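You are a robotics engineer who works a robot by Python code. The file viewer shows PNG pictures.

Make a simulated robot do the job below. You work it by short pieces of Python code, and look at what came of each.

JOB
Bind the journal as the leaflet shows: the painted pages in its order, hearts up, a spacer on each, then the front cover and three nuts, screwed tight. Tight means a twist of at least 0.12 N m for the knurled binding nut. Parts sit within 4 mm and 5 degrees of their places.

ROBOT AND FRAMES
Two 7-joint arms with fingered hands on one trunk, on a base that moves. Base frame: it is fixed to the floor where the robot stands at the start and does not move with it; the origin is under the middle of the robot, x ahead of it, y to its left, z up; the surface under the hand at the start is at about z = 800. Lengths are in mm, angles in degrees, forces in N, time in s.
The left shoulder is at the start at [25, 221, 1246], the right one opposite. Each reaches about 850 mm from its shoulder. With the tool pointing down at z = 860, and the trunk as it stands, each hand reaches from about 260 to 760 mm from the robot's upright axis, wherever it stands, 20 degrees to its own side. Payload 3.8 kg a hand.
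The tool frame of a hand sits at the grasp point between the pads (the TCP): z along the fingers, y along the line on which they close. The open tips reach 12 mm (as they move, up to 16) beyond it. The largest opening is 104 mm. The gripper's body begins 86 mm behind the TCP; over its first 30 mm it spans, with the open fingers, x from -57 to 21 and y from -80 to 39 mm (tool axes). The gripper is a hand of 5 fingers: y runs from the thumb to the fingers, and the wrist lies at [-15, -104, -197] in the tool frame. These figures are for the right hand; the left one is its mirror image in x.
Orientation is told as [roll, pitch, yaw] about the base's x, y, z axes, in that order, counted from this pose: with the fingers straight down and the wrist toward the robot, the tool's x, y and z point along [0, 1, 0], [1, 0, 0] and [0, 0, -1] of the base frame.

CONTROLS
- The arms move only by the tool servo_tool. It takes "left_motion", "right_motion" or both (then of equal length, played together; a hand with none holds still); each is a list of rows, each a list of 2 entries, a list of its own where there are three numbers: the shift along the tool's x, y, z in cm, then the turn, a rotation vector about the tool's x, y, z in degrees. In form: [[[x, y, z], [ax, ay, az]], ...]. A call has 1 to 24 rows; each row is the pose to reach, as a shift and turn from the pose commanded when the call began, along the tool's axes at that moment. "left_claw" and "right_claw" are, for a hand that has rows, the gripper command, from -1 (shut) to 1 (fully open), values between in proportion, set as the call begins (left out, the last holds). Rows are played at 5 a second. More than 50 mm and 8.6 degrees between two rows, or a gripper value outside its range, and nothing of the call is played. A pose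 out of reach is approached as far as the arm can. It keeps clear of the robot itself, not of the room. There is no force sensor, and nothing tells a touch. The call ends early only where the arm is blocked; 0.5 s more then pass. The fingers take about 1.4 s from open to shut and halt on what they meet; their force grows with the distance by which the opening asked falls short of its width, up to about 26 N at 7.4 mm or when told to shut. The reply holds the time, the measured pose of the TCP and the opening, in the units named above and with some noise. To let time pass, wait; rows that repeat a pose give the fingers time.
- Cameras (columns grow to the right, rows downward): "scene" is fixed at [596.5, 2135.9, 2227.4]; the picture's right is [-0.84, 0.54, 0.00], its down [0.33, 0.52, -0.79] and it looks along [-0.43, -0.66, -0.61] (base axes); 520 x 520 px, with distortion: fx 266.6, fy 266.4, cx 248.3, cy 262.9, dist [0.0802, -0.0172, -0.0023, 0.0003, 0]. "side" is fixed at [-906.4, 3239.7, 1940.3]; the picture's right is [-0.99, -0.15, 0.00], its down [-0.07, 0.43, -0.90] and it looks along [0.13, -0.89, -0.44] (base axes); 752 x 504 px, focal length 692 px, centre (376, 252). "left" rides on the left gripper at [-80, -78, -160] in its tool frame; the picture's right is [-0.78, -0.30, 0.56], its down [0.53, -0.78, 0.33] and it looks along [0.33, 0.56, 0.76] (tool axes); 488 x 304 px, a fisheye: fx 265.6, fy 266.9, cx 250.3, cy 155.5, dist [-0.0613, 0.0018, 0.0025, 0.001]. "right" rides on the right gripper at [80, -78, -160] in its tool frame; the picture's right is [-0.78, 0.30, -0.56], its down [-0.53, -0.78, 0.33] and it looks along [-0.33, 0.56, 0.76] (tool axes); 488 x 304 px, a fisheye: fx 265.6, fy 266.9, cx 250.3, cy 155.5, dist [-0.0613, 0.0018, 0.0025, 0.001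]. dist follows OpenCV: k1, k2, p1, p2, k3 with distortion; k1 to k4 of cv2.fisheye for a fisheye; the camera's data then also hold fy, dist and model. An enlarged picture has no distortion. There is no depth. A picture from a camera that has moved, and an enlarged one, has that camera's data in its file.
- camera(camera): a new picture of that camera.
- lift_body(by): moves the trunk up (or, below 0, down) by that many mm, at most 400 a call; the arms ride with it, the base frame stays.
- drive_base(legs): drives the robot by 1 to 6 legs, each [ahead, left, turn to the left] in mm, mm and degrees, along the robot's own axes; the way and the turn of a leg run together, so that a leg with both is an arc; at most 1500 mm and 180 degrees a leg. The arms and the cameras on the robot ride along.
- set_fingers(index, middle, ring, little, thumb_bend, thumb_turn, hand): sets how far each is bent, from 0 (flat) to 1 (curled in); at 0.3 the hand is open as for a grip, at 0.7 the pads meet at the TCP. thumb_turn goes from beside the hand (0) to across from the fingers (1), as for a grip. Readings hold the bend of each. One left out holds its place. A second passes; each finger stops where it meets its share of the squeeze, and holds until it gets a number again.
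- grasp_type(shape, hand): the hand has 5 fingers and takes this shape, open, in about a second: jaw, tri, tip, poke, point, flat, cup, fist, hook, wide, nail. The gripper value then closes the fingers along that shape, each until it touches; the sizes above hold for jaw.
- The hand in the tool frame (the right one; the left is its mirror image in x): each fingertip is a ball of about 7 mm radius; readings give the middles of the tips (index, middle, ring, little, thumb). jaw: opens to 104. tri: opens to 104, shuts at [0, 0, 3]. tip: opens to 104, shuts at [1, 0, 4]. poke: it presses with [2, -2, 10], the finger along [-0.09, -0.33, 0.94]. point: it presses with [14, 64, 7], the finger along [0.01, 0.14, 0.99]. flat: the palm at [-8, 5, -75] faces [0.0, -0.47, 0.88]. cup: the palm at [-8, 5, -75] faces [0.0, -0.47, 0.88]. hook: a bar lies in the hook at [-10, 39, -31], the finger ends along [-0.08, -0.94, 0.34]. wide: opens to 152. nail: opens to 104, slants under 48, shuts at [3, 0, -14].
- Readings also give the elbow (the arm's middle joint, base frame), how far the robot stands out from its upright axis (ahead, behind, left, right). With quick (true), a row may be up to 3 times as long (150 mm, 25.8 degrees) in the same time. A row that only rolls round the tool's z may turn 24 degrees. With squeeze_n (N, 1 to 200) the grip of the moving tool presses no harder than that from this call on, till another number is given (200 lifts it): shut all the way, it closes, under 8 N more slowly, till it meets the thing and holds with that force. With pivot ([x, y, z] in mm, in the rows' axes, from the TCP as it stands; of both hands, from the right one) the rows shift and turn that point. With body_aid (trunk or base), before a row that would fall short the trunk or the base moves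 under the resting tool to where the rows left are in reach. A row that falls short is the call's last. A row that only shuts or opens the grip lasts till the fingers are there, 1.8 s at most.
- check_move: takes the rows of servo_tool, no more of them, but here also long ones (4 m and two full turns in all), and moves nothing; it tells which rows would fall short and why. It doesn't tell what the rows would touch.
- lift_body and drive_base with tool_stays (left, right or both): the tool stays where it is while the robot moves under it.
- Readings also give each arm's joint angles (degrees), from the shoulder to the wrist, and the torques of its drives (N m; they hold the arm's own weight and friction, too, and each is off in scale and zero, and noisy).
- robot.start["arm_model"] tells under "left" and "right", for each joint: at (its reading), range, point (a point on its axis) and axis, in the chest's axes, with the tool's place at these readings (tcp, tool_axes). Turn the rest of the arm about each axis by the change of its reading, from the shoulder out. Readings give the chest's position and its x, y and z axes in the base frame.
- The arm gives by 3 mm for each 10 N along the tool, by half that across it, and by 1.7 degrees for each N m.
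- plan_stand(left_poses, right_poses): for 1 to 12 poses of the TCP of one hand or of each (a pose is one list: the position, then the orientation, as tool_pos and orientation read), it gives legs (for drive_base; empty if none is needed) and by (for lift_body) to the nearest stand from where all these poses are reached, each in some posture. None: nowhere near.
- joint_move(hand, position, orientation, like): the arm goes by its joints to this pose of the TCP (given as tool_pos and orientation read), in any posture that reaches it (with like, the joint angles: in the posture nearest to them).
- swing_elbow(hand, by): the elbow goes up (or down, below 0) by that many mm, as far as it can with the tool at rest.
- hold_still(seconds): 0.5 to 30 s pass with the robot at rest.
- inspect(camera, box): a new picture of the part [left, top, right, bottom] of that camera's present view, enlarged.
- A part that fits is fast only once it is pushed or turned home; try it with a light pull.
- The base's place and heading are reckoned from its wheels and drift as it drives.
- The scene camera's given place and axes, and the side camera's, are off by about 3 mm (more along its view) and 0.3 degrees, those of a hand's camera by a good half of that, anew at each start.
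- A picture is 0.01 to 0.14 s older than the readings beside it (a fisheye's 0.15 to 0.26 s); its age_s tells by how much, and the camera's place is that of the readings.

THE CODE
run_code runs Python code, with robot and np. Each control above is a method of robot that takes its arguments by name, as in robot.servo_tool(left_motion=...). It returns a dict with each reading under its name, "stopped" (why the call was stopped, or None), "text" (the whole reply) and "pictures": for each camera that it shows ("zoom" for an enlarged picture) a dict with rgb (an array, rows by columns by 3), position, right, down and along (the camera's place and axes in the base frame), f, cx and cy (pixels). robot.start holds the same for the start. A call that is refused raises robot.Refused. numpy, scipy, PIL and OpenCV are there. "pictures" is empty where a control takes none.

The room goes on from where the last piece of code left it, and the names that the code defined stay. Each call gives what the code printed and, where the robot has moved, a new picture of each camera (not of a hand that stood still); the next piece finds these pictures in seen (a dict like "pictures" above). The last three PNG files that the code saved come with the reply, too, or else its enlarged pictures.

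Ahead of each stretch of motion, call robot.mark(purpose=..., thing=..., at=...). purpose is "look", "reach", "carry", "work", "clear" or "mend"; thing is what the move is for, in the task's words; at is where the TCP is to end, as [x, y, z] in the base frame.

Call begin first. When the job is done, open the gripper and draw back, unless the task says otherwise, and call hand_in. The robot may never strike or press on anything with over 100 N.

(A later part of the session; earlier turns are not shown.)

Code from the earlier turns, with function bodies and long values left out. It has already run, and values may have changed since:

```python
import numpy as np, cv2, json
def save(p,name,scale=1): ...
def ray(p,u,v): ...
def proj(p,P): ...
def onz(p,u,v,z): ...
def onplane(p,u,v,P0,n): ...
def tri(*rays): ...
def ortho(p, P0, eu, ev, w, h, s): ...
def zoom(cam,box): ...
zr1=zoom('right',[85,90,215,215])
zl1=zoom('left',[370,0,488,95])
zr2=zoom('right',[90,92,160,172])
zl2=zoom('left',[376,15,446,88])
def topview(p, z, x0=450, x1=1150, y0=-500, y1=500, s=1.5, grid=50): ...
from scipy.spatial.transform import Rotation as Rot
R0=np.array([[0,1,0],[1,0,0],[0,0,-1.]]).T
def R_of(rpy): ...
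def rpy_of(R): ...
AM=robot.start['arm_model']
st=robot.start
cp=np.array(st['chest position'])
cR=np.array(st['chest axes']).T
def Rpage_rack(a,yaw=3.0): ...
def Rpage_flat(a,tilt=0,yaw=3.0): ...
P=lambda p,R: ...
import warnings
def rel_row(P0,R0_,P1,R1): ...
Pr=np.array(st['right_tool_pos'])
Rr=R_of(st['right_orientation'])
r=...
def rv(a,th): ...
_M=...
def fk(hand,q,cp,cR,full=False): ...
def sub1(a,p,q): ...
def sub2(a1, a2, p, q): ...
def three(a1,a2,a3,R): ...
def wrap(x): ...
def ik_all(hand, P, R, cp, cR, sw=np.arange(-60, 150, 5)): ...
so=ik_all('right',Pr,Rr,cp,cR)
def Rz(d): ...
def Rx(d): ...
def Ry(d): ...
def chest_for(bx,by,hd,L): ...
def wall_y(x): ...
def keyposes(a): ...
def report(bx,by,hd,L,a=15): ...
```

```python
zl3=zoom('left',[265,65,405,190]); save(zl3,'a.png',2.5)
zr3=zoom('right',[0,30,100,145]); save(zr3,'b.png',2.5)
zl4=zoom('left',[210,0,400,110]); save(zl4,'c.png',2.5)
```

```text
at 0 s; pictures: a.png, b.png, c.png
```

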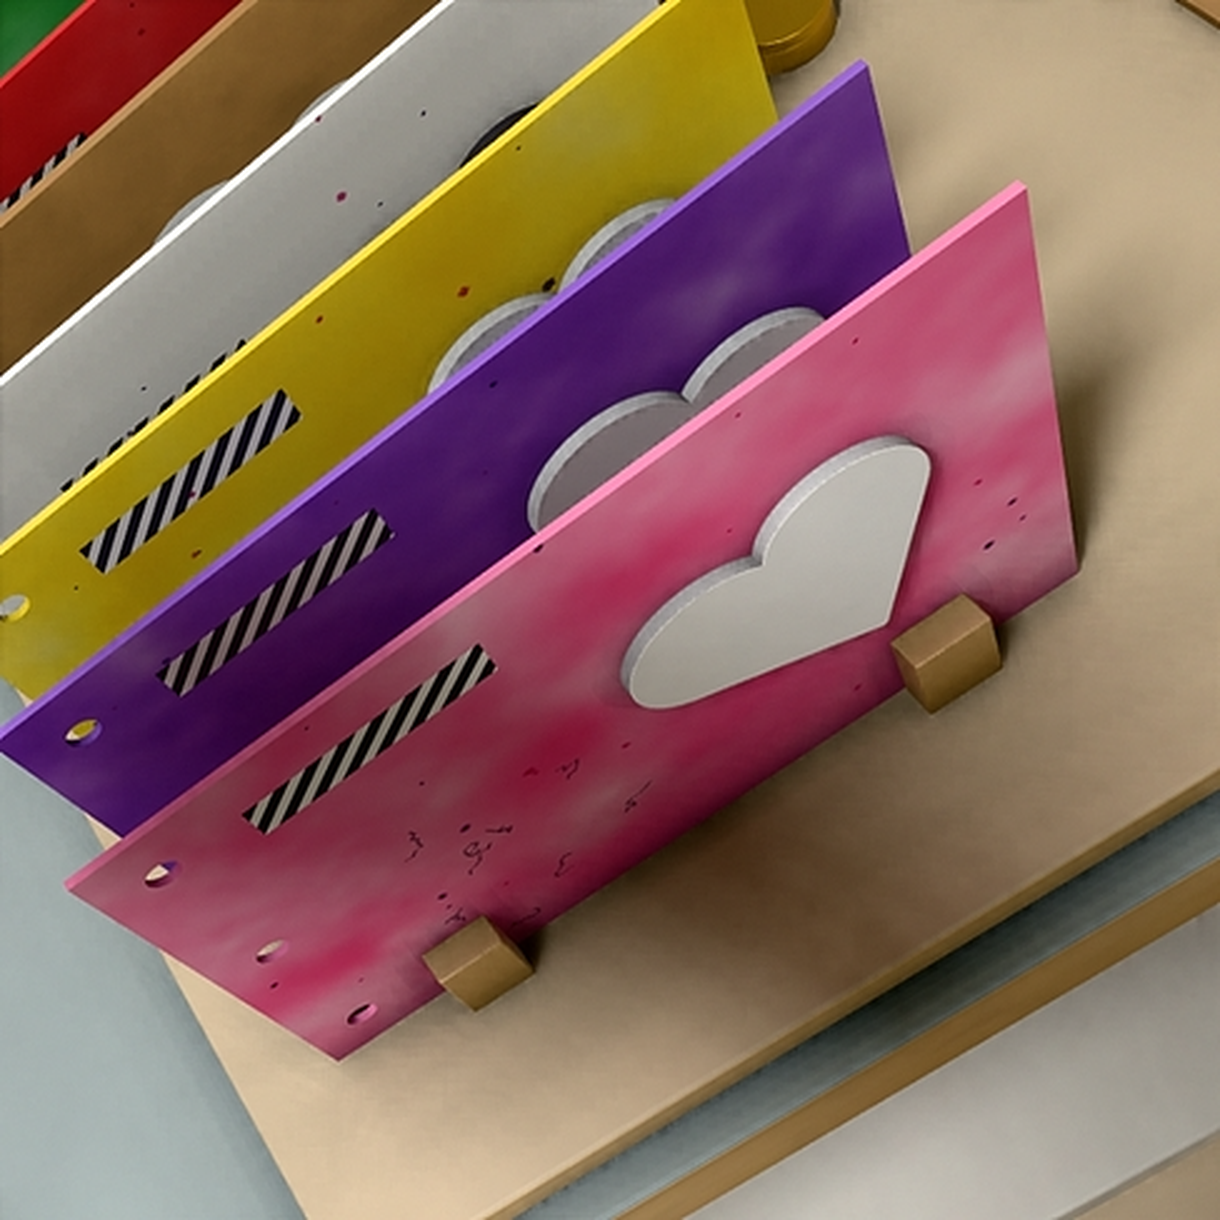

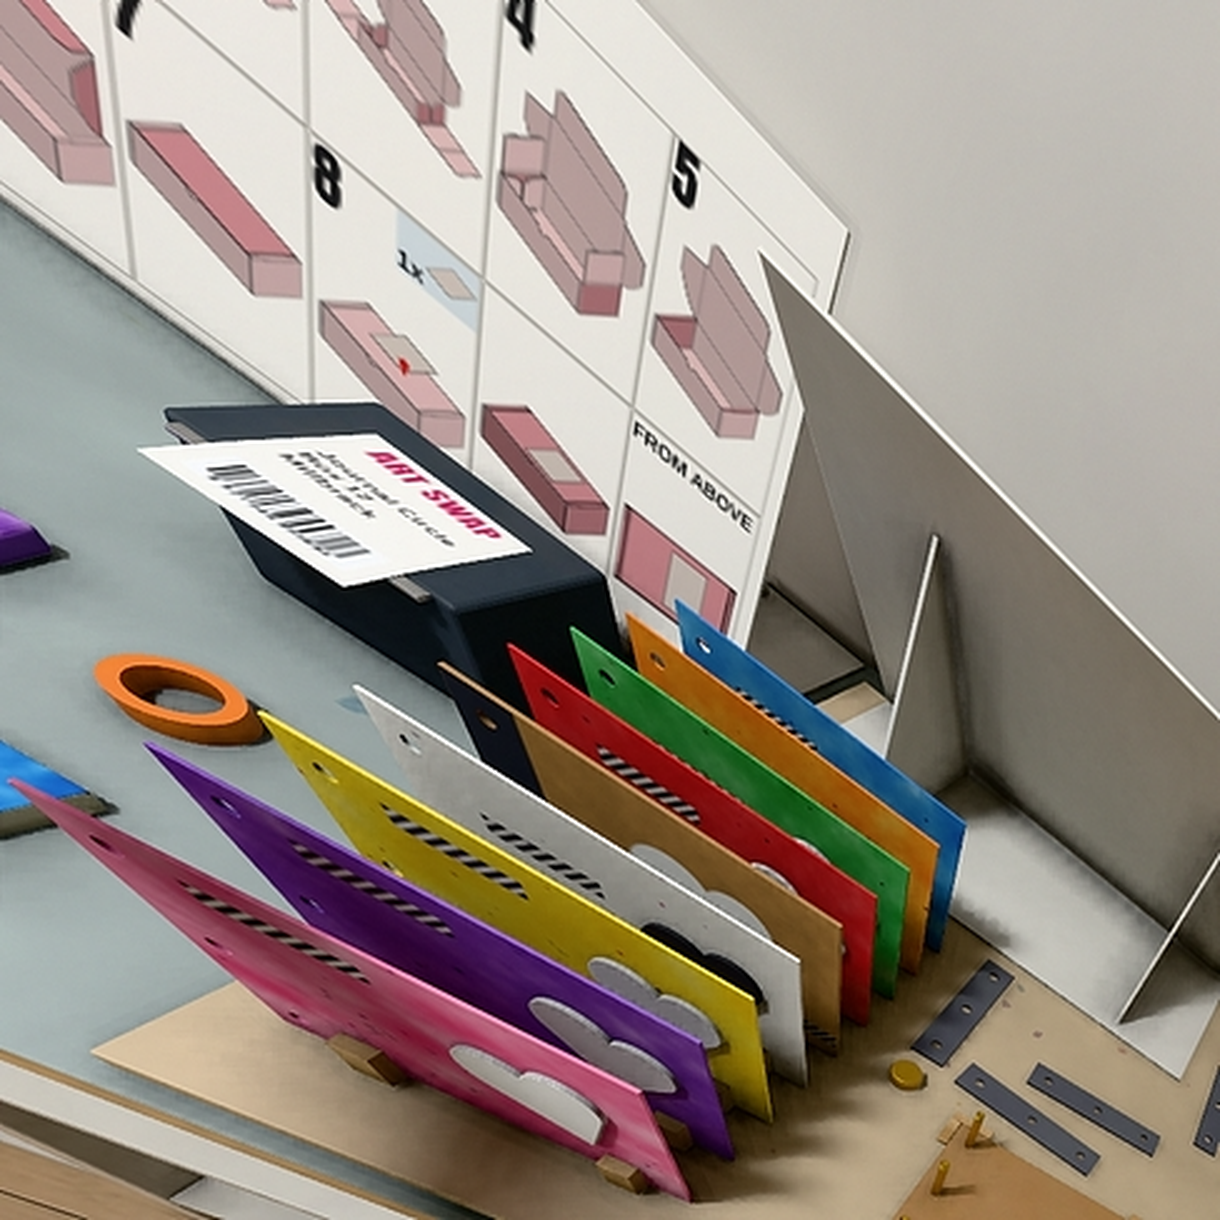

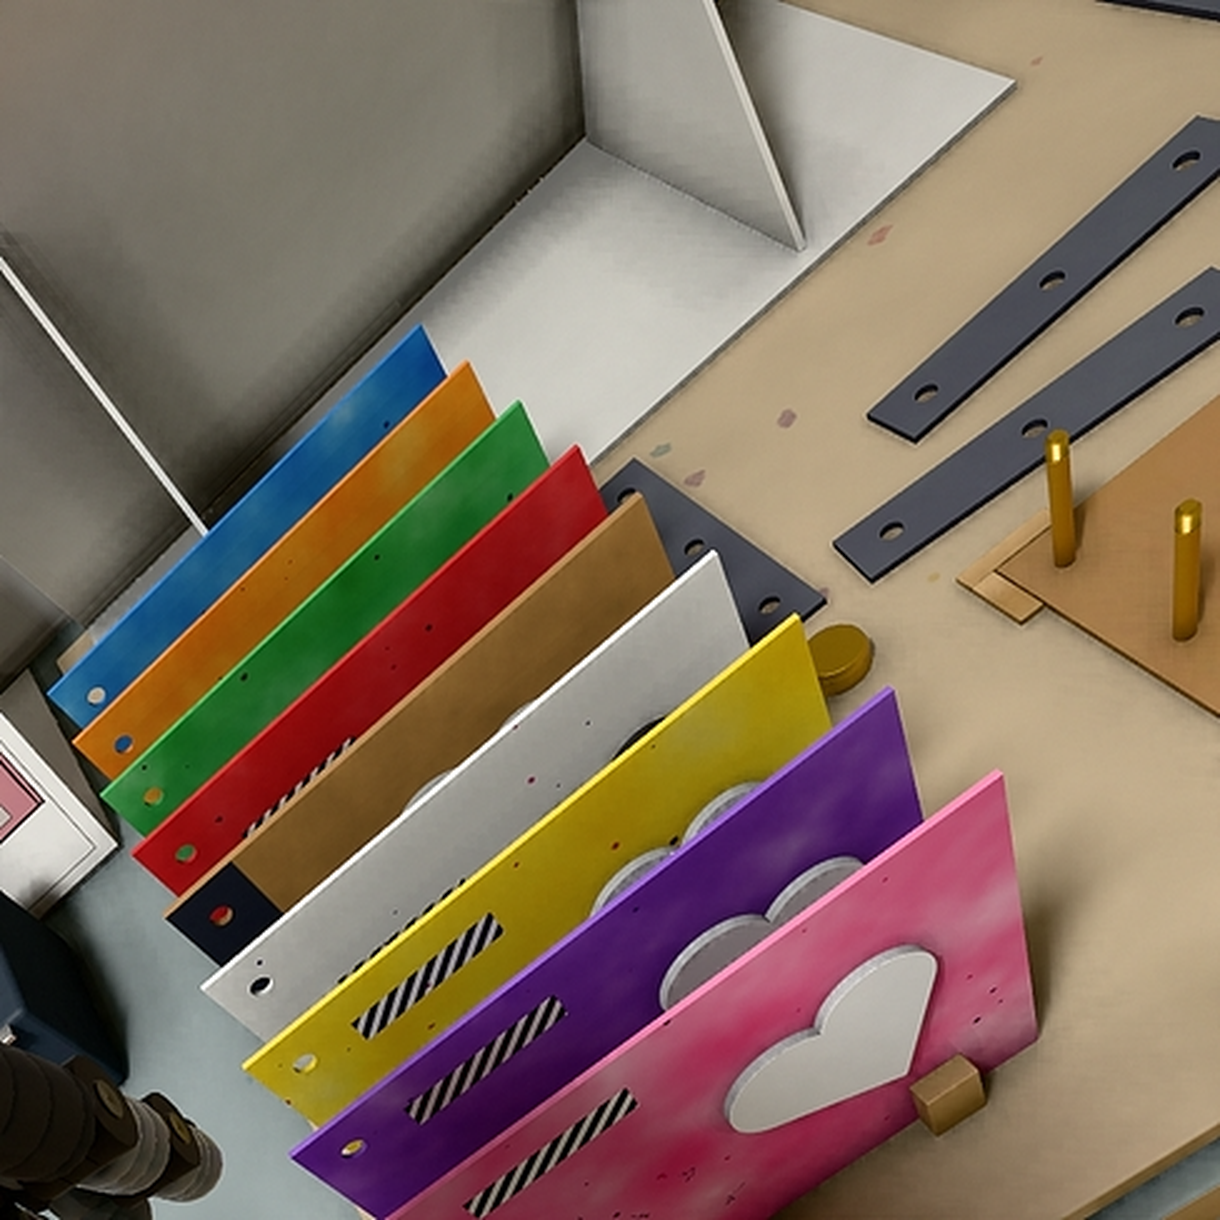

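```python
names=['pink','purple','yellow','white','cover','red','green','orange','blue']
Lf=[(999,771),(890,688),(795,614),(712,551),(640,493),(578,445),(520,400),(468,361),(420,324)]
Rf=[(641,1091),(701,1038),(754,997),(799,959),(839,924),(875,894),(908,867),(937,844),(965,822)]
Lh=[None,(291,1156),(244,1066),(202,987),(164,916),(131,853),(101,794),(73,742),(48,692)]
Rh=[(10,780),(147,744),(260,713),(355,686),(440,664),(510,645),(572,627),(627,614),(677,600)]
PG={}
for i,n in enumerate(names):
    A,e=tri(ray(zl4,Lf[i][0]/2.5,Lf[i][1]/2.5),ray(zr3,Rf[i][0]/2.5,Rf[i][1]/2.5))
    if Lh[i]: B,e2=tri(ray(zl4,Lh[i][0]/2.5,Lh[i][1]/2.5),ray(zr3,Rh[i][0]/2.5,Rh[i][1]/2.5))
    else: B,e2=tri(ray(zl3,66/2.5,884/2.5),ray(zr3,Rh[i][0]/2.5,Rh[i][1]/2.5))
    PG[n]=(A,B); print(n,A,e,B,e2,np.linalg.norm(B-A).round(1),np.degrees(np.arctan2(-(B-A)[0],(B-A)[1])).round(2))
A,B=PG['pink']
print('bottom',tri(ray(zl3,1078/2.5,570/2.5),ray(zr3,692/2.5,1200/2.5)))
eu=(A-B);eu[2]=0;eu/=np.linalg.norm(eu)
o=ortho(zl3,B-10*eu+[0,0,10]-np.array([1.2,0,0]),eu,[0,0,-1],200,150,6).copy()
for i in range(0,200,10): cv2.line(o,(i*6,0),(i*6,10),(255,0,0),1); cv2.putText(o,str(i-10),(i*6,22),0,0.4,(255,0,0),1)
for i in range(0,150,10): cv2.line(o,(0,i*6),(10,i*6),(255,0,0),1); cv2.putText(o,str(i-10),(12,i*6),0,0.4,(255,0,0),1)
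save(o,'a.png')
```

```text
pink [537.8  235.28 942.51] [0.57, 0.57] [526.47 414.54 942.09] [1.16, 1.16] 179.6 3.62
purple [574.05 237.93 943.21] [0.09, 0.09] [562.31 416.74 941.53] [0.95, 0.95] 179.2 3.76
yellow [609.92 239.81 942.97] [0.66, 0.66] [598.06 418.45 942.28] [1.19, 1.19] 179.0 3.8
white [645.31 242.25 943.34] [0.86, 0.86] [633.72 420.54 942.78] [1.22, 1.22] 178.7 3.72
cover [680.18 244.42 944.78] [0.73, 0.73] [670.82 423.17 942.03] [1.25, 1.25] 179.0 3.0
red [715.   246.48 944.86] [0.37, 0.37] [705.94 425.15 942.2 ] [1.33, 1.33] 178.9 2.9
green [750.58 248.59 945.02] [0.4, 0.4] [741.16 426.77 943.03] [1.2, 1.2] 178.4 3.03
orange [785.61 250.79 944.69] [0.74, 0.74] [776.69 429.03 942.52] [1.65, 1.65] 178.5 2.86
blue [822.44 252.83 944.29] [0.81, 0.81] [812.58 430.67 943.01] [1.5, 1.5] 178.1 3.17
bottom (array([538.9 , 235.13, 814.75]), [0.09, 0.09])
at 0 s; pictures: a.png
```

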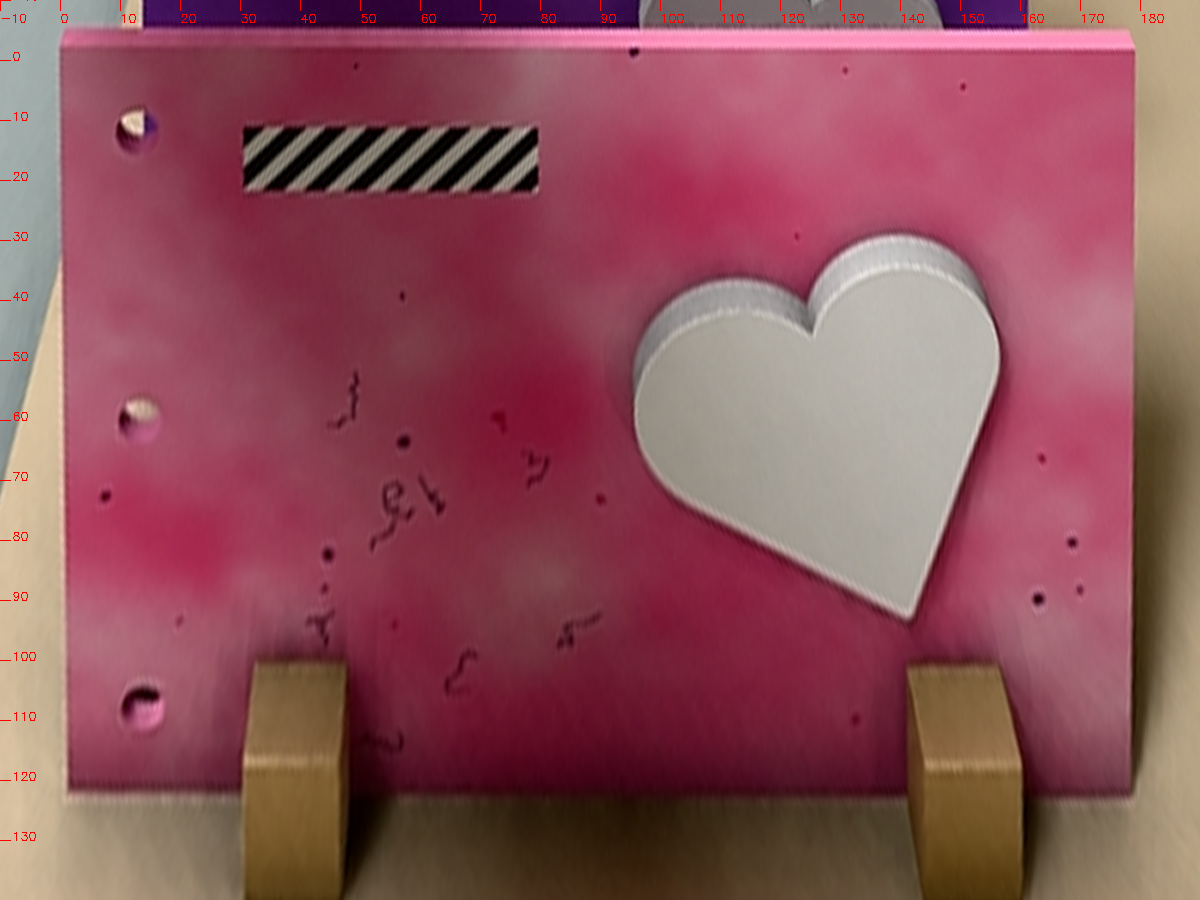

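```python
def grid(o,s,step=5,off=(0,0),col=(255,0,0)):
    o=o.copy()
    for i in range(0,int(o.shape[1]/s)+1,step): cv2.line(o,(int(i*s),0),(int(i*s),8),col,1); cv2.putText(o,str(i+off[0]),(int(i*s),20),0,0.4,col,1)
    for i in range(0,int(o.shape[0]/s)+1,step): cv2.line(o,(0,int(i*s)),(8,int(i*s)),col,1); cv2.putText(o,str(i+off[1]),(10,int(i*s)+4),0,0.4,col,1)
    return o
zr4=zoom('right',[95,70,165,140])
a=grid(ortho(zr2,[590,145,866],[0,-1,0],[-1,0,0],30,30,20),20)
b=grid(ortho(zr4,[745,180,817],[0,-1,0],[-1,0,0],30,30,20),20)
c=grid(ortho(zr4,[720,222,823],[0,-1,0],[-1,0,0],40,40,15),15)
save(np.hstack([a,b,c]),'a.png')
```

```text
at 0 s; pictures: a.png
```

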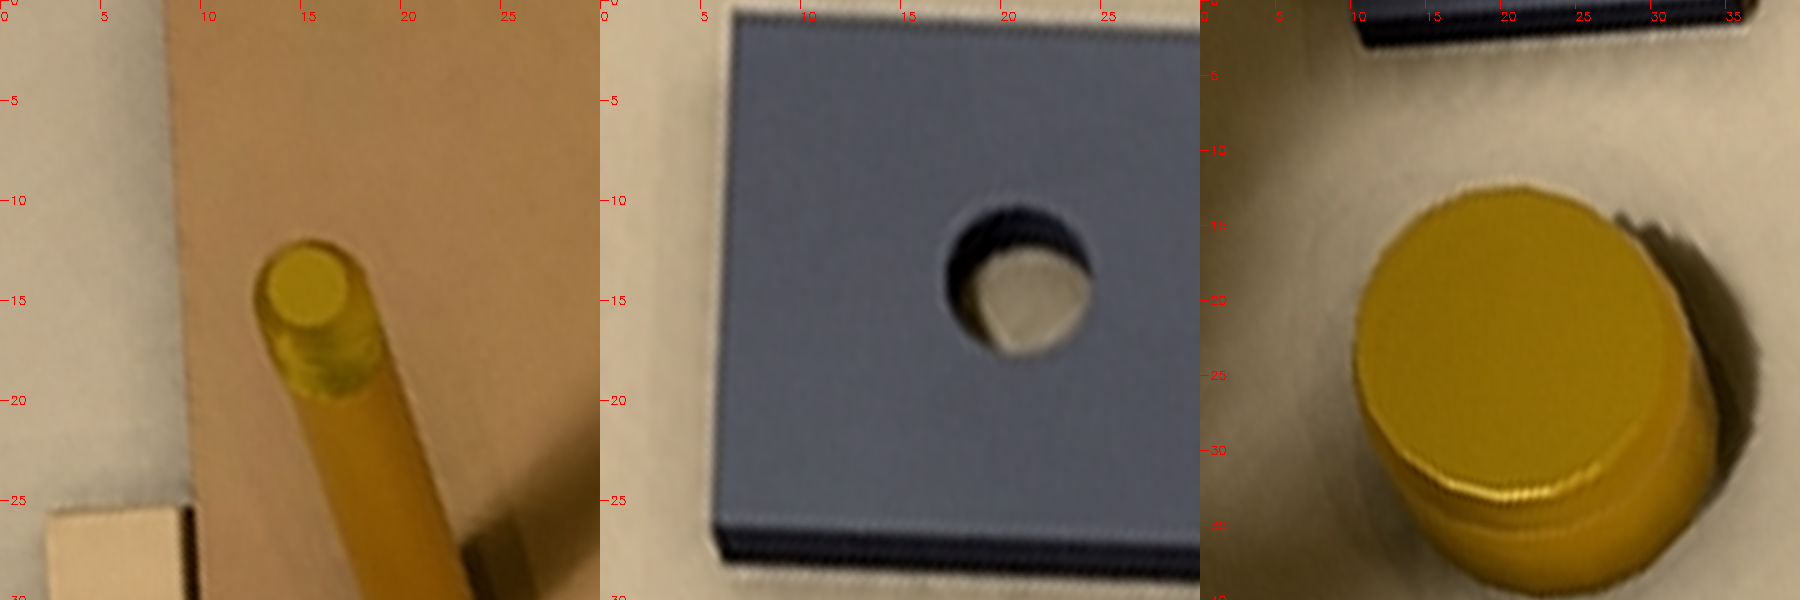

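```python
LAST={'r':robot.start}
def zoom_at(cam,pts,base=None,margin=8,minsize=0):
    p=base if base is not None else robot.camera(camera=cam)['pictures'][cam]
    q=proj(p,pts); H,W=p['rgb'].shape[:2]
    lo=q.min(0)-margin; hi=q.max(0)+margin
    c=(lo+hi)/2; sz=np.maximum(hi-lo,minsize); lo=c-sz/2; hi=c+sz/2
    box=[max(0,int(lo[0])),max(0,int(lo[1])),min(W,int(np.ceil(hi[0]))),min(H,int(np.ceil(hi[1])))]
    z=zoom(cam,box); z['cam']=cam; return z
SP={'S1':[790,206,93],'S2':[729,110,-3],'S3':[780,70,6],'S4':[888,-30,96],'S5':[862,-80,93],'S6':[745,-275,84],'S7':[968,-215,3],'S8':[1038,-205,2]}
def sp_corners(x,y,yaw,z=816):
    R=R_of([0,0,yaw]); return np.array([np.array([x,y,z])+R@np.array([a*66,b*15,0]) for a in(-1,1) for b in(-1,1)])
PRE=[]
for cam,lst in [('right',['S1','S2','S3','S4','S5']),('left',['S2','S3','S4','S5','S7','S8'])]:
    b=robot.start['pictures'][cam]
    for k in lst: PRE.append((k,zoom_at(cam,sp_corners(*SP[k]),b,4,50)))
for z,c in [(zr1,'right'),(zr2,'right'),(zr3,'right'),(zr4,'right'),(zl1,'left'),(zl2,'left'),(zl3,'left'),(zl4,'left')]: z['cam']=c
robot.mark(purpose='reach',thing='green page',at=[751,262,928])
r=robot.drive_base(legs=[[186,0,25]]); print(r['text']); LAST['r']=r
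save(np.hstack([z['rgb'] for k,z in PRE[:3]]),'a.png')
```

```text
Traceback (most recent call last):
  File "code16", line 15, in <module>
    for k in lst: PRE.append((k,zoom_at(cam,sp_corners(*SP[k]),b,4,50)))
                                ~~~~~~~^^^^^^^^^^^^^^^^^^^^^^^^^^^^^^^
  File "code16", line 8, in zoom_at
    z=zoom(cam,box); z['cam']=cam; return z
  File "code4", line 2, in zoom
    return robot.inspect(camera=cam,box=[int(b) for b in box])['pictures']['zoom']
           ~~~~~~~~~~~~~^^^^^^^^^^^^^^^^^^^^^^^^^^^^^^^^^^^^^^
Refused: -1 is not a number from 0 to 304
at 0 s; pictures: 070_zoom.png, 071_zoom.png, 072_zoom.png
```

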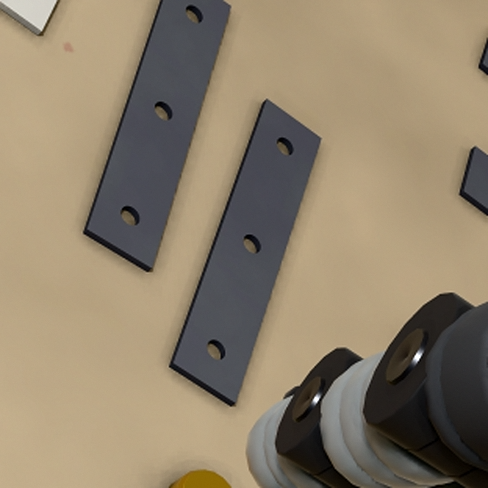

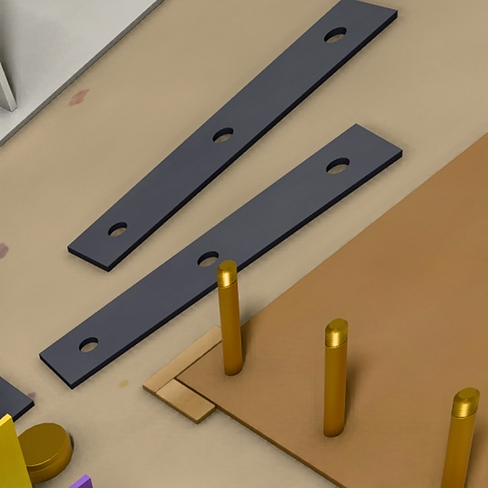

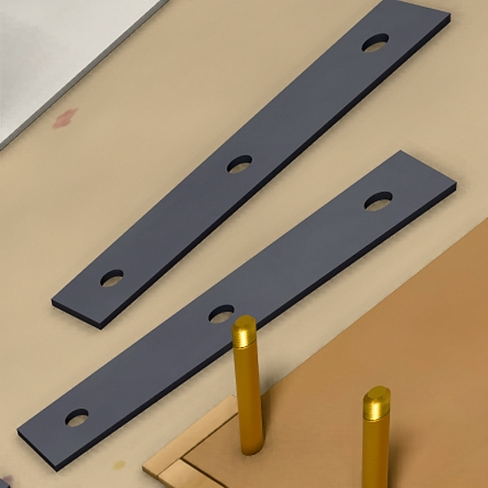

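```python
for z,c in [(zr1,'right'),(zr2,'right'),(zr3,'right'),(zr4,'right'),(zl1,'left'),(zl2,'left'),(zl3,'left'),(zl4,'left')]: z['cam']=c
robot.mark(purpose='reach',thing='green page',at=[751,262,928])
r=robot.drive_base(legs=[[186,0,25]]); print(r['text']); LAST['r']=r
```

```text
time: 2.3
left_tool_pos: [402.9, 594.5, 1050.7]
left_orientation: [-0.1, -0.1, 25.3]
left_opening: 103.6
left_shape: jaw
left_bend: [0.3, 0.3, 0.3, 0.3, 0.3, 0.97]
left_fingertips: [[-6.1, 57.4, 2.2], [11.1, 59.1, 4.0], [27.9, 60.0, 0.4], [42.5, 57.3, -19.4], [-0.1, -58.0, 2.3]]
left_joint angles: [11.6, 38.4, 23.2, 119.1, 44.2, -98.2, 1.9]
left_joint torques: [8.33, 8.68, 3.81, 4.39, -0.05, 0.68, 0.06]
left_elbow: [84.3, 450.7, 1029.0]
right_tool_pos: [634.6, 249.1, 1110.5]
right_orientation: [0.0, 0.0, 25.4]
right_opening: 103.3
right_shape: jaw
right_bend: [0.3, 0.3, 0.3, 0.3, 0.3, 0.97]
right_fingertips: [[6.4, 57.8, 3.0], [-11.7, 58.6, 3.9], [-27.8, 59.0, 0.7], [-42.9, 57.1, -18.9], [0.0, -59.2, 1.7]]
right_joint angles: [81.5, 24.7, -67.8, 105.5, -132.2, 98.4, -111.2]
right_joint torques: [14.98, -0.3, 6.18, 2.4, -0.7, -0.43, 0.02]
right_elbow: [586.2, -117.4, 1202.0]
trunk travel left (down, up): [-318.0, 138.0]
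robot x, y, heading: [185.2, 41.7, 25.1]
stands out: [572.0, 377.0, 477.0, 386.0]
chest position: [168.4, 35.0, 1247.9]
chest axes: [[0.9026, 0.4275, -0.051], [-0.428, 0.9038, 0.0004], [0.0463, 0.0215, 0.9987]]
at 2 s; pictures: scene, right, left, side
```

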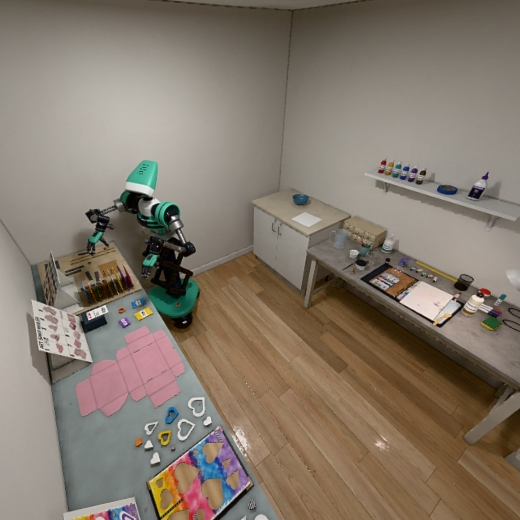

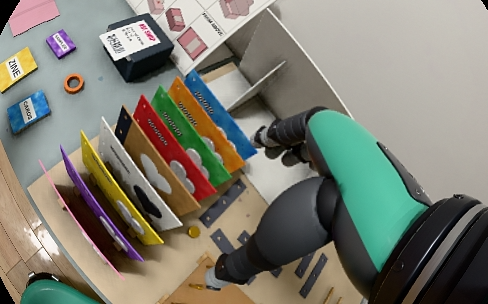

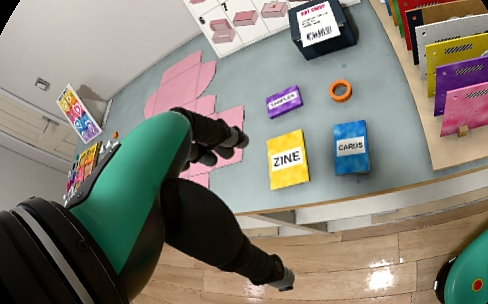

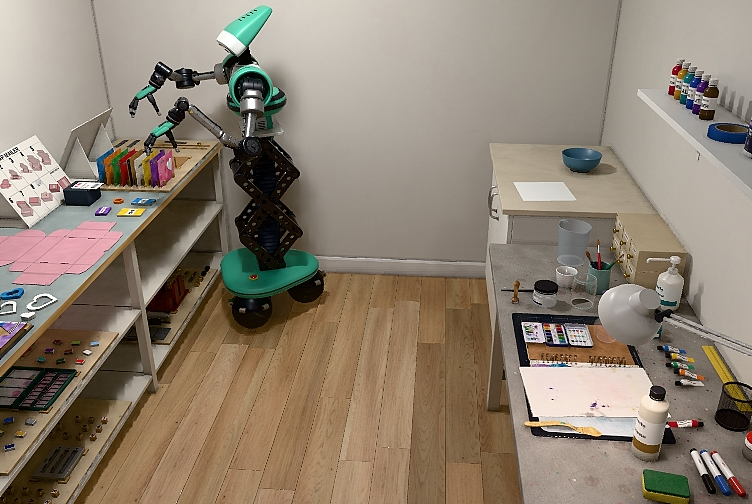

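```python
def cam(c):
    p=robot.camera(camera=c)['pictures'][c]; p['cam']=c; return p
def zm(c,box):
    z=zoom(c,box); z['cam']=c; return z
B1=[zm('right',[155,225,250,304]),zm('right',[175,165,270,260]),zm('right',[100,80,200,180]),zm('right',[150,100,260,215]),zm('right',[90,170,200,290]),zm('right',[30,110,130,210]),zm('right',[260,235,345,304]),zm('left',[400,0,488,90]),zm('left',[410,60,488,150])]
save(np.vstack([np.hstack([z['rgb'] for z in B1[i*3:i*3+3]]) for i in range(3)]),'a.png')
for i in range(3):
    p=cam('right'); print(p['position'],p['right'],p['age_s'])
```

```text
[ 530.4  287.7 1270.8] [ 0.6  -0.58  0.56] 0.188
[ 530.4  287.7 1270.8] [ 0.6  -0.58  0.56] 0.188
[ 530.4  287.7 1270.8] [ 0.6  -0.58  0.56] 0.188
at 2 s; pictures: a.png
```

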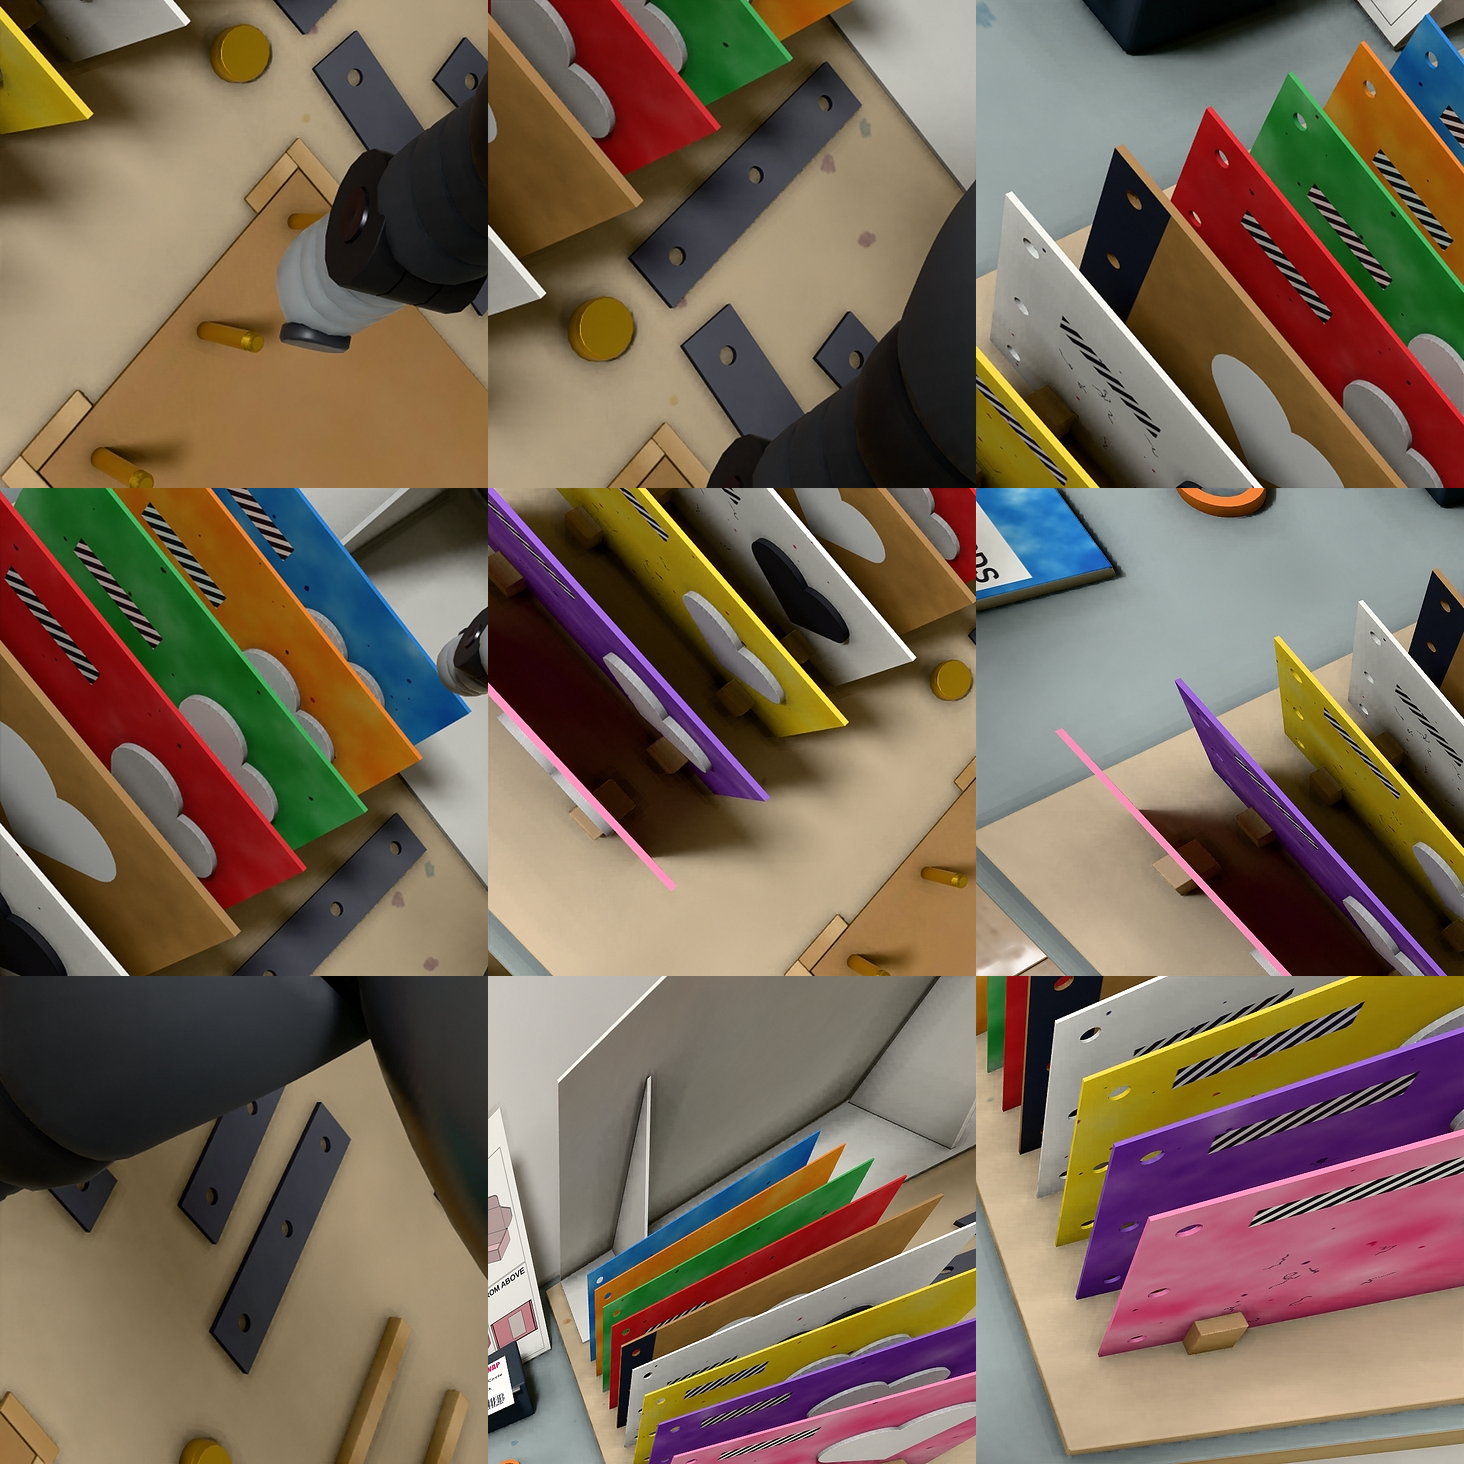

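```python
def chest(r=None):
    r=r or LAST['r']; return np.array(r['chest position']),Rot.from_matrix(np.array(r['chest axes']).T).as_matrix()
c,cr=chest()
def show(hand,p,R,c=None,cr=None,sw=np.arange(0,140,15),neg=True):
    if c is None: c,cr=chest()
    for s,q,m,el in ik_all(hand,p,R,c,cr,sw):
        if neg and q[5]>0: continue
        print('  ',s,q.round().astype(int),'m',round(m),'el',el.round().astype(int),'wall',round(el[1]-wall_y(el[0])))
for k,(p,R) in {'pre':([754,200,940],Rpage_rack(20)),'grip':([750,260,919],Rpage_rack(20)),'out':([740,40,990],Rpage_rack(20)),'flat':([672,-18,880],Rpage_flat(20)),'flat25':([672,-25,830],Rpage_flat(20,25))}.items():
    print(k);show('right',p,R,sw=np.arange(15,100,15))
def campose(hand,P,R):
    s=1 if hand=='right' else -1
    st_=robot.start; R_=R_of(st_[hand+'_orientation']); p=st_['pictures'][hand]
    A=R_.T@np.stack([p['right'],p['down'],p['along']],1)
    d=dict(p); M=R@A; d.update(position=np.array(P)+R@np.array([80*s,-78,-160.]),right=M[:,0],down=M[:,1],along=M[:,2]); return d
posts=np.array([[575.5,130,866],[625.4,132.7,866],[675.3,135.5,866]])
for P_,rpy in [([590,350,1065],[0,0,0]),([610,340,1080],[0,-20,0]),([600,320,1080],[-15,-20,0]),([620,300,1085],[-10,-25,-20]),([630,330,1080],[-15,-15,-20])]:
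    R=R_of(rpy); d=campose('left',P_,R); print(P_,rpy,d['position'],proj(d,posts).round().tolist()); show('left',P_,R,sw=[20,40,60,80])
```

```text
pre
   15 [ 10  12  -7  94  52 -33  38] m 35 el [ 382 -171  965] wall 221
   30 [ 13  23 -18  94  51 -25  51] m 46 el [ 412 -212  983] wall 178
   45 [ 18  34 -30  94  43 -17  71] m 50 el [ 445 -245 1010] wall 144
   60 [ 27  43 -45  94  18 -12 107] m 50 el [ 479 -266 1046] wall 121
   75 [ 41  50 -64  94 -22 -12 160] m 12 el [ 512 -274 1088] wall 110
   90 [  58   52  -88   94  -45  -18 -166] m 6 el [ 541 -269 1133] wall 113
grip
   15 [ 16   9 -16  85  45 -25  43] m 32 el [ 401 -144  971] wall 247
   30 [ 20  19 -28  85  39 -19  62] m 42 el [ 432 -177  986] wall 212
   45 [ 27  28 -41  85  22 -14  92] m 51 el [ 466 -202 1011] wall 185
   60 [ 36  35 -56  85  -8 -12 135] m 37 el [ 500 -217 1043] wall 168
   75 [ 48  40 -74  85 -33 -16 172] m 0 el [ 531 -220 1081] wall 163
   90 [  62   41  -94   85  -43  -22 -164] m 8 el [ 557 -212 1121] wall 170
out
   15 [ -2  12  20 111  67 -55  26] m 33 el [ 332 -210  961] wall 185
   30 [ -6  24  13 111  73 -44  31] m 33 el [ 342 -267  981] wall 127
   45 [ -9  37   7 111  79 -33  36] m 33 el [ 360 -317 1014] wall 76
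   60 [-10  50   0 111  85 -21  39] m 33 el [ 384 -355 1056] wall 37
   75 [ -8  63  -9 111  94 -10  39] m 33 el [ 412 -379 1106] wall 11
   90 [   4   75  -28  111 -122   -3  -95] m 33 el [ 443 -388 1159] wall 0
flat
   15 [  12   18   22   80   66 -111   82] m 4 el [ 406 -208  979] wall 182
   30 [   9   28   12   80   78 -102   85] m 13 el [ 409 -252  995] wall 139
   45 [  7  38   2  80  90 -93  86] m 22 el [ 419 -290 1019] wall 100
   60 [  8  48 -10  80 102 -84  85] m 31 el [ 434 -320 1050] wall 69
   75 [ 13  58 -25  80 115 -75  82] m 40 el [ 453 -341 1087] wall 47
   90 [ 26  66 -47  80 128 -67  77] m 36 el [ 475 -350 1126] wall 37
flat25
   15 [  13   17   15   86   42 -112   88] m 3 el [ 407 -197  978] wall 193
   30 [  11   27    5   86   56 -104   95] m 11 el [ 416 -243  994] wall 147
   45 [ 11  38  -5  86  68 -96 100] m 19 el [ 430 -282 1020] wall 107
   60 [ 14  48 -18  86  80 -87 102] m 28 el [ 449 -312 1054] wall 76
   75 [ 22  58 -34  86  91 -77 103] m 38 el [ 471 -331 1094] wall 56
   90 [ 38  65 -60  86 103 -67 102] m 48 el [ 495 -337 1136] wall 48
[590, 350, 1065] [0, 0, 0] [ 512.  270. 1225.] [[463.0, 152.0], [443.0, 126.0], [422.0, 102.0]]
   20 [  38   13  -17  113   27 -103    5] m 12 el [ 256  382 1027] wall 781
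   40 [ 45  29 -30 113  42 -94  18] m 21 el [ 233  450 1069] wall 851
   60 [ 59  42 -47 113  54 -83  29] m 31 el [ 215  501 1133] wall 903
   80 [ 81  51 -74 113  64 -69  37] m 31 el [ 204  528 1211] wall 930
[610, 340, 1080] [0, -20, 0] [ 481.98  260.   1203.67] [[491.0, 210.0], [472.0, 185.0], [452.0, 162.0]]
   20 [ 27  15 -16 123  24 -82   6] m 21 el [210 374 999] wall 776
   40 [ 35  32 -27 123  32 -74  21] m 21 el [ 189  448 1044] wall 852
   60 [ 48  47 -44 123  38 -65  35] m 21 el [ 176  504 1112] wall 908
   80 [ 74  57 -72 123  42 -54  50] m 21 el [ 170  534 1195] wall 938
[600, 320, 1080] [-15, -20, 0] [ 466.76  284.14 1218.01] [[441.0, 240.0], [424.0, 216.0], [406.0, 195.0]]
   20 [ 25  17 -12 122  40 -79   8] m 22 el [196 381 997] wall 783
   40 [ 31  34 -22 122  48 -68  21] m 22 el [ 170  453 1041] wall 857
   60 [ 44  50 -39 122  53 -55  33] m 22 el [ 153  507 1108] wall 912
   80 [ 70  61 -69 122  56 -41  46] m 22 el [ 147  538 1191] wall 943
[620, 300, 1085] [-10, -25, -20] [ 468.04  301.04 1207.43] [[438.0, 228.0], [413.0, 213.0], [390.0, 200.0]]
   20 [ 30  16 -12 112  56 -76 -12] m 32 el [ 216  386 1008] wall 788
   40 [ 36  33 -25 112  65 -62  -4] m 32 el [ 191  454 1050] wall 857
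   60 [ 48  47 -43 112  73 -48   3] m 32 el [ 174  505 1113] wall 909
   80 [ 72  57 -72 112  82 -32   8] m 32 el [ 169  534 1191] wall 938
[630, 330, 1080] [-15, -15, -20] [ 504.31  337.58 1229.09] [[430.0, 205.0], [406.0, 189.0], [382.0, 175.0]]
   20 [ 40  16 -12 100  59 -86 -12] m 29 el [ 251  401 1037] wall 800
   40 [ 45  31 -27 100  72 -73  -6] m 42 el [ 224  460 1074] wall 861
   60 [ 57  44 -46 100  84 -59  -2] m 44 el [ 205  505 1132] wall 907
   80 [ 78  52 -73 100  99 -44  -3] m 44 el [ 196  529 1203] wall 932
at 2 s; pictures: none, as the robot has not moved
```

```python
def report2(bx,by,hd,L,a,keys=None):
    c,cr=chest_for(bx,by,hd,L); print('stand',bx,by,hd,L,a)
    K={'pinkpre':([540,190,940],Rpage_rack(a)),'pink':([537,247,919],Rpage_rack(a)),'pinkout':([550,40,990],Rpage_rack(a)),'blue':([821,265,919],Rpage_rack(a)),'out':([740,40,990],Rpage_rack(a)),'roll':([700,0,960],Ry(45)@Rpage_rack(a)),
    'flat':([672,-18,880],Rpage_flat(a)),'flat20':([672,-25,830],Rpage_flat(a,20)),
    'sp':([625,132,840],R_of([0,0,93])),'S1':([790,205,826],R_of([0,0,93])),'S2':([730,110,826],R_of([0,0,0])),'S4':([888,-30,826],R_of([0,0,95])),
    'S6':([742,-280,826],R_of([0,0,-95])),'S7':([970,-215,826],R0),'S8':([1038,-207,826],R0),'N3':([600,-265,826],R0)}
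    for k,(p,R) in K.items():
        if keys and k not in keys: continue
        so=ik_all('right',p,R,c,cr,np.arange(15,100,15)); s=''
        for sw,q,m,el in so:
            if q[5]>0 or q[1]>100: continue
            s+=f'{sw}:{m:.0f}/{el[1]-wall_y(el[0]):.0f}/{q[5]:.0f} '
        print('  ',k,s)
report2(185,42,25,30,12); report2(185,122,25,30,12); report2(195,122,15,30,12)
```

```text
stand 185 42 25 30 12
   pinkpre 15:13/114/-16 30:13/79/-19 45:13/59/-27 60:-1/55/-37 75:-3/68/-48 90:7/97/-58 
   pink 15:22/140/-19 30:22/117/-27 45:8/108/-36 60:-4/114/-45 75:-2/134/-55 90:8/168/-64 
   pinkout 15:-1/209/-52 30:-1/138/-39 45:-1/74/-25 60:-1/22/-12 75:-1/-16/-3 
   blue 15:32/270/-24 30:40/238/-16 45:48/213/-8 60:38/197/-1 75:43/190/-9 90:48/193/-17 
   out 15:31/187/-54 30:31/127/-42 45:31/76/-31 60:31/35/-19 75:31/7/-8 90:31/-4/-9 
   roll 15:30/180/-85 30:30/121/-74 45:30/68/-62 60:30/25/-50 75:30/-4/-39 90:30/-18/-28 
   flat 15:6/181/-109 30:16/130/-99 45:26/85/-89 60:37/48/-78 75:47/22/-68 90:37/10/-59 
   flat20 15:5/187/-110 30:14/135/-101 45:23/89/-92 60:34/53/-81 75:44/29/-71 90:47/18/-60 
   sp 15:26/226/-89 30:35/179/-80 45:37/142/-71 60:37/116/-61 75:37/105/-50 90:37/108/-39 
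   S1 15:29/318/-76 30:35/297/-71 45:40/280/-66 60:44/268/-60 75:46/262/-54 90:46/262/-49 
   S2 15:31/251/-84 30:29/212/-86 45:30/183/-85 60:32/165/-83 75:35/159/-80 90:40/167/-75 
   S4 
   S6 15:4/185/-111 30:0/135/-115 45:0/91/-115 60:3/57/-112 75:7/34/-108 90:14/24/-101 
   S7 15:44/179/-55 30:44/157/-53 45:44/137/-50 60:44/121/-46 75:44/111/-42 90:44/106/-37 
   S8 
   N3 15:10/248/-75 30:10/187/-69 45:10/126/-62 60:10/70/-55 75:6/22/-48 
stand 185 122 25 30 12
   pinkpre 15:8/211/-24 30:8/155/-12 45:8/112/-6 60:-6/86/-16 75:3/77/-29 90:8/87/-41 
   pink 15:15/189/-11 30:15/150/-12 45:7/127/-22 60:-7/120/-33 75:1/130/-44 90:9/157/-55 
   pinkout 15:3/358/-78 30:3/292/-65 45:3/226/-51 60:3/164/-39 75:2/112/-27 
   blue 15:35/314/-33 30:45/275/-24 45:55/243/-14 60:31/220/-6 75:38/208/-7 90:62/208/-15 
   out 15:33/261/-65 30:33/203/-54 45:33/151/-42 60:33/107/-31 75:23/76/-22 90:-14/58/-18 
   roll 15:20/249/-95 30:32/193/-83 45:34/142/-72 60:34/100/-60 75:31/69/-49 90:16/51/-39 
   flat 15:-2/244/-117 30:7/197/-108 45:17/154/-98 60:27/118/-88 75:36/91/-79 90:37/75/-70 
   flat20 15:-1/252/-116 30:8/202/-107 45:17/157/-98 60:27/119/-88 75:38/92/-77 90:48/77/-67 
   sp 15:20/280/-95 30:29/225/-86 45:31/180/-75 60:31/147/-64 75:31/129/-53 90:31/127/-41 
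   S1 15:31/350/-84 30:37/320/-78 45:44/295/-71 60:51/277/-64 75:59/267/-56 90:51/265/-49 
   S2 15:33/293/-82 30:32/245/-83 45:33/207/-82 60:33/182/-80 75:33/171/-76 90:33/175/-71 
   S4 
   S6 15:11/245/-104 30:8/197/-107 45:7/155/-108 60:9/120/-106 75:13/95/-102 90:20/82/-95 
   S7 15:31/230/-51 30:31/216/-49 45:31/204/-46 60:31/193/-43 75:31/186/-39 90:31/183/-35 
   S8 
   N3 15:17/309/-81 30:20/260/-73 45:20/209/-65 60:19/160/-56 75:8/117/-46 
stand 195 122 15 30 12
   pinkpre 15:11/198/-23 30:11/144/-13 45:11/104/-9 60:0/80/-18 75:0/74/-29 90:10/85/-41 
   pink 15:18/191/-14 30:18/152/-13 45:13/127/-21 60:-4/119/-31 75:0/127/-42 90:10/151/-52 
   pinkout 15:5/311/-70 30:5/242/-57 45:5/176/-43 60:5/118/-31 75:5/71/-19 
   blue 15:31/312/-31 30:39/277/-23 45:47/249/-15 60:20/229/-8 75:23/219/-8 90:55/219/-15 
   out 15:37/242/-62 30:37/186/-51 45:37/135/-39 60:37/94/-29 75:22/65/-20 90:-10/50/-17 
   roll 15:24/230/-91 30:35/175/-80 45:38/126/-69 60:38/85/-58 75:38/56/-47 90:34/40/-38 
   flat 15:1/228/-114 30:10/183/-105 45:19/142/-96 60:29/108/-86 75:38/83/-77 90:35/70/-69 
   flat20 15:2/237/-113 30:10/189/-105 45:19/146/-96 60:29/111/-86 75:39/86/-76 90:48/74/-67 
   sp 15:21/273/-94 30:30/222/-85 45:37/179/-75 60:37/148/-64 75:37/131/-53 90:37/130/-41 
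   S1 15:26/353/-80 30:32/330/-75 45:38/311/-69 60:42/298/-64 75:44/290/-58 90:45/289/-52 
   S2 15:33/291/-81 30:33/246/-82 45:34/210/-81 60:36/186/-79 75:40/175/-75 90:40/179/-70 
   S4 
   S6 15:10/232/-105 30:8/187/-107 45:7/146/-108 60:9/114/-106 75:13/91/-102 90:19/81/-96 
   S7 
   S8 
   N3 15:20/283/-79 30:20/230/-72 45:20/176/-64 60:20/127/-56 75:13/84/-47
at 2 s; pictures: none, as the robot has not moved
```

```python
r=robot.drive_base(legs=[[44,82,0]]); print(r['text']); LAST['r']=r
c,cr=chest()
for k,(p,R) in {'pre0':([757,130,975],Rpage_rack(20)),'pre':([754,200,940],Rpage_rack(20)),'grip':([750,260,919],Rpage_rack(20)),'out':([740,40,990],Rpage_rack(20)),'flat':([672,-18,880],Rpage_flat(20))}.items():
    print(k);show('right',p,R,sw=np.arange(15,100,15))
```

```text
time: 4.0
left_tool_pos: [408.4, 690.0, 1049.8]
left_orientation: [-0.1, -0.1, 25.3]
left_opening: 103.6
left_shape: jaw
left_bend: [0.3, 0.3, 0.3, 0.3, 0.3, 0.97]
left_fingertips: [[-6.1, 57.4, 2.2], [11.1, 59.1, 4.0], [27.9, 60.0, 0.4], [42.5, 57.3, -19.4], [-0.1, -58.0, 2.3]]
left_joint angles: [11.6, 38.4, 23.2, 119.1, 44.2, -98.2, 1.9]
left_joint torques: [8.88, 8.18, 3.88, 4.26, -0.03, 0.72, 0.05]
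left_elbow: [88.1, 543.3, 1028.2]
right_tool_pos: [639.4, 340.1, 1111.6]
right_orientation: [0.0, 0.0, 25.4]
right_opening: 103.3
right_shape: jaw
right_bend: [0.3, 0.3, 0.3, 0.3, 0.3, 0.97]
right_fingertips: [[6.4, 57.8, 3.0], [-11.7, 58.6, 3.9], [-27.8, 59.0, 0.7], [-42.9, 57.1, -18.9], [0.0, -59.2, 1.7]]
right_joint angles: [81.5, 24.6, -67.8, 105.5, -132.2, 98.4, -111.2]
right_joint torques: [15.34, -0.54, 6.3, 2.43, -0.6, -0.44, -0.02]
right_elbow: [590.8, -21.9, 1199.0]
trunk travel left (down, up): [-318.0, 138.0]
robot x, y, heading: [188.6, 135.9, 25.4]
stands out: [572.0, 393.0, 477.0, 386.0]
chest position: [173.8, 128.2, 1246.5]
chest axes: [[0.9031, 0.4263, -0.0512], [-0.4268, 0.9043, 0.0011], [0.0468, 0.0208, 0.9987]]
pre0
   15 [ -1  12  19 107  69 -55  23] m 35 el [ 344 -116  960] wall 278
   30 [ -4  25  12 107  76 -44  27] m 37 el [ 355 -171  980] wall 222
   45 [ -6  37   5 107  83 -33  31] m 37 el [ 372 -219 1011] wall 173
   60 [ -7  50  -2 107  91 -21  32] m 37 el [ 395 -257 1052] wall 134
   75 [ -4  62 -13 107 108 -10  25] m 37 el [ 423 -280 1099] wall 109
   90 [   9   74  -34  107 -145   -4  -72] m 19 el [ 454 -289 1150] wall 99
pre
   15 [  1  12   7 101  64 -43  24] m 35 el [ 351 -105  959] wall 289
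   30 [  1  24  -1 101  69 -33  32] m 43 el [ 372 -155  977] wall 237
   45 [  2  36 -11 101  72 -22  40] m 43 el [ 399 -197 1006] wall 194
   60 [  7  48 -23 101  71 -12  51] m 43 el [ 431 -227 1043] wall 162
   75 [ 17  59 -40 101  17  -3 116] m 43 el [ 464 -244 1087] wall 143
   90 [  39   66  -68  101  -69  -10 -147] m 25 el [ 498 -246 1133] wall 139
grip
   15 [  5  12  -3  96  59 -34  29] m 35 el [366 -91 960] wall 302
   30 [  7  24 -13  96  60 -25  40] m 47 el [ 394 -135  977] wall 256
   45 [ 11  35 -24  96  56 -16  56] m 48 el [ 426 -170 1003] wall 220
   60 [ 19  45 -39  96  29  -8  94] m 48 el [ 461 -193 1038] wall 194
   75 [ 32  52 -58  96 -35  -9 169] m 3 el [ 496 -203 1079] wall 182
   90 [  51   56  -83   96  -57  -17 -157] m 15 el [ 529 -200 1123] wall 184
out
   15 [ -4  11  35 109  76 -68  17] m 34 el [ 328 -125  960] wall 270
   30 [-11  22  29 109  85 -56  19] m 35 el [ 324 -183  981] wall 213
   45 [-17  34  24 109  95 -45  19] m 35 el [ 327 -234 1013] wall 161
   60 [-23  46  20 109 107 -33  16] m 35 el [ 340 -277 1055] wall 118
   75 [-30  58  18 109 126 -23   5] m 35 el [ 360 -307 1105] wall 86
   90 [-39  70  18 109 163 -16 -23] m 1 el [ 386 -323 1157] wall 69
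flat
   15 [  11   22   33   76   63 -119   72] m -4 el [ 413 -139  985] wall 251
   30 [   6   30   24   76   77 -111   76] m 4 el [ 407 -179  999] wall 211
   45 [   2   39   15   76   89 -103   77] m 12 el [ 408 -216 1022] wall 174
   60 [  0  49   5  76 101 -94  76] m 21 el [ 416 -247 1052] wall 143
   75 [  0  59  -7  76 113 -86  74] m 29 el [ 429 -269 1087] wall 120
   90 [  6  68 -23  76 126 -78  69] m 37 el [ 447 -282 1125] wall 106
at 4 s; pictures: scene, right, left, side
```

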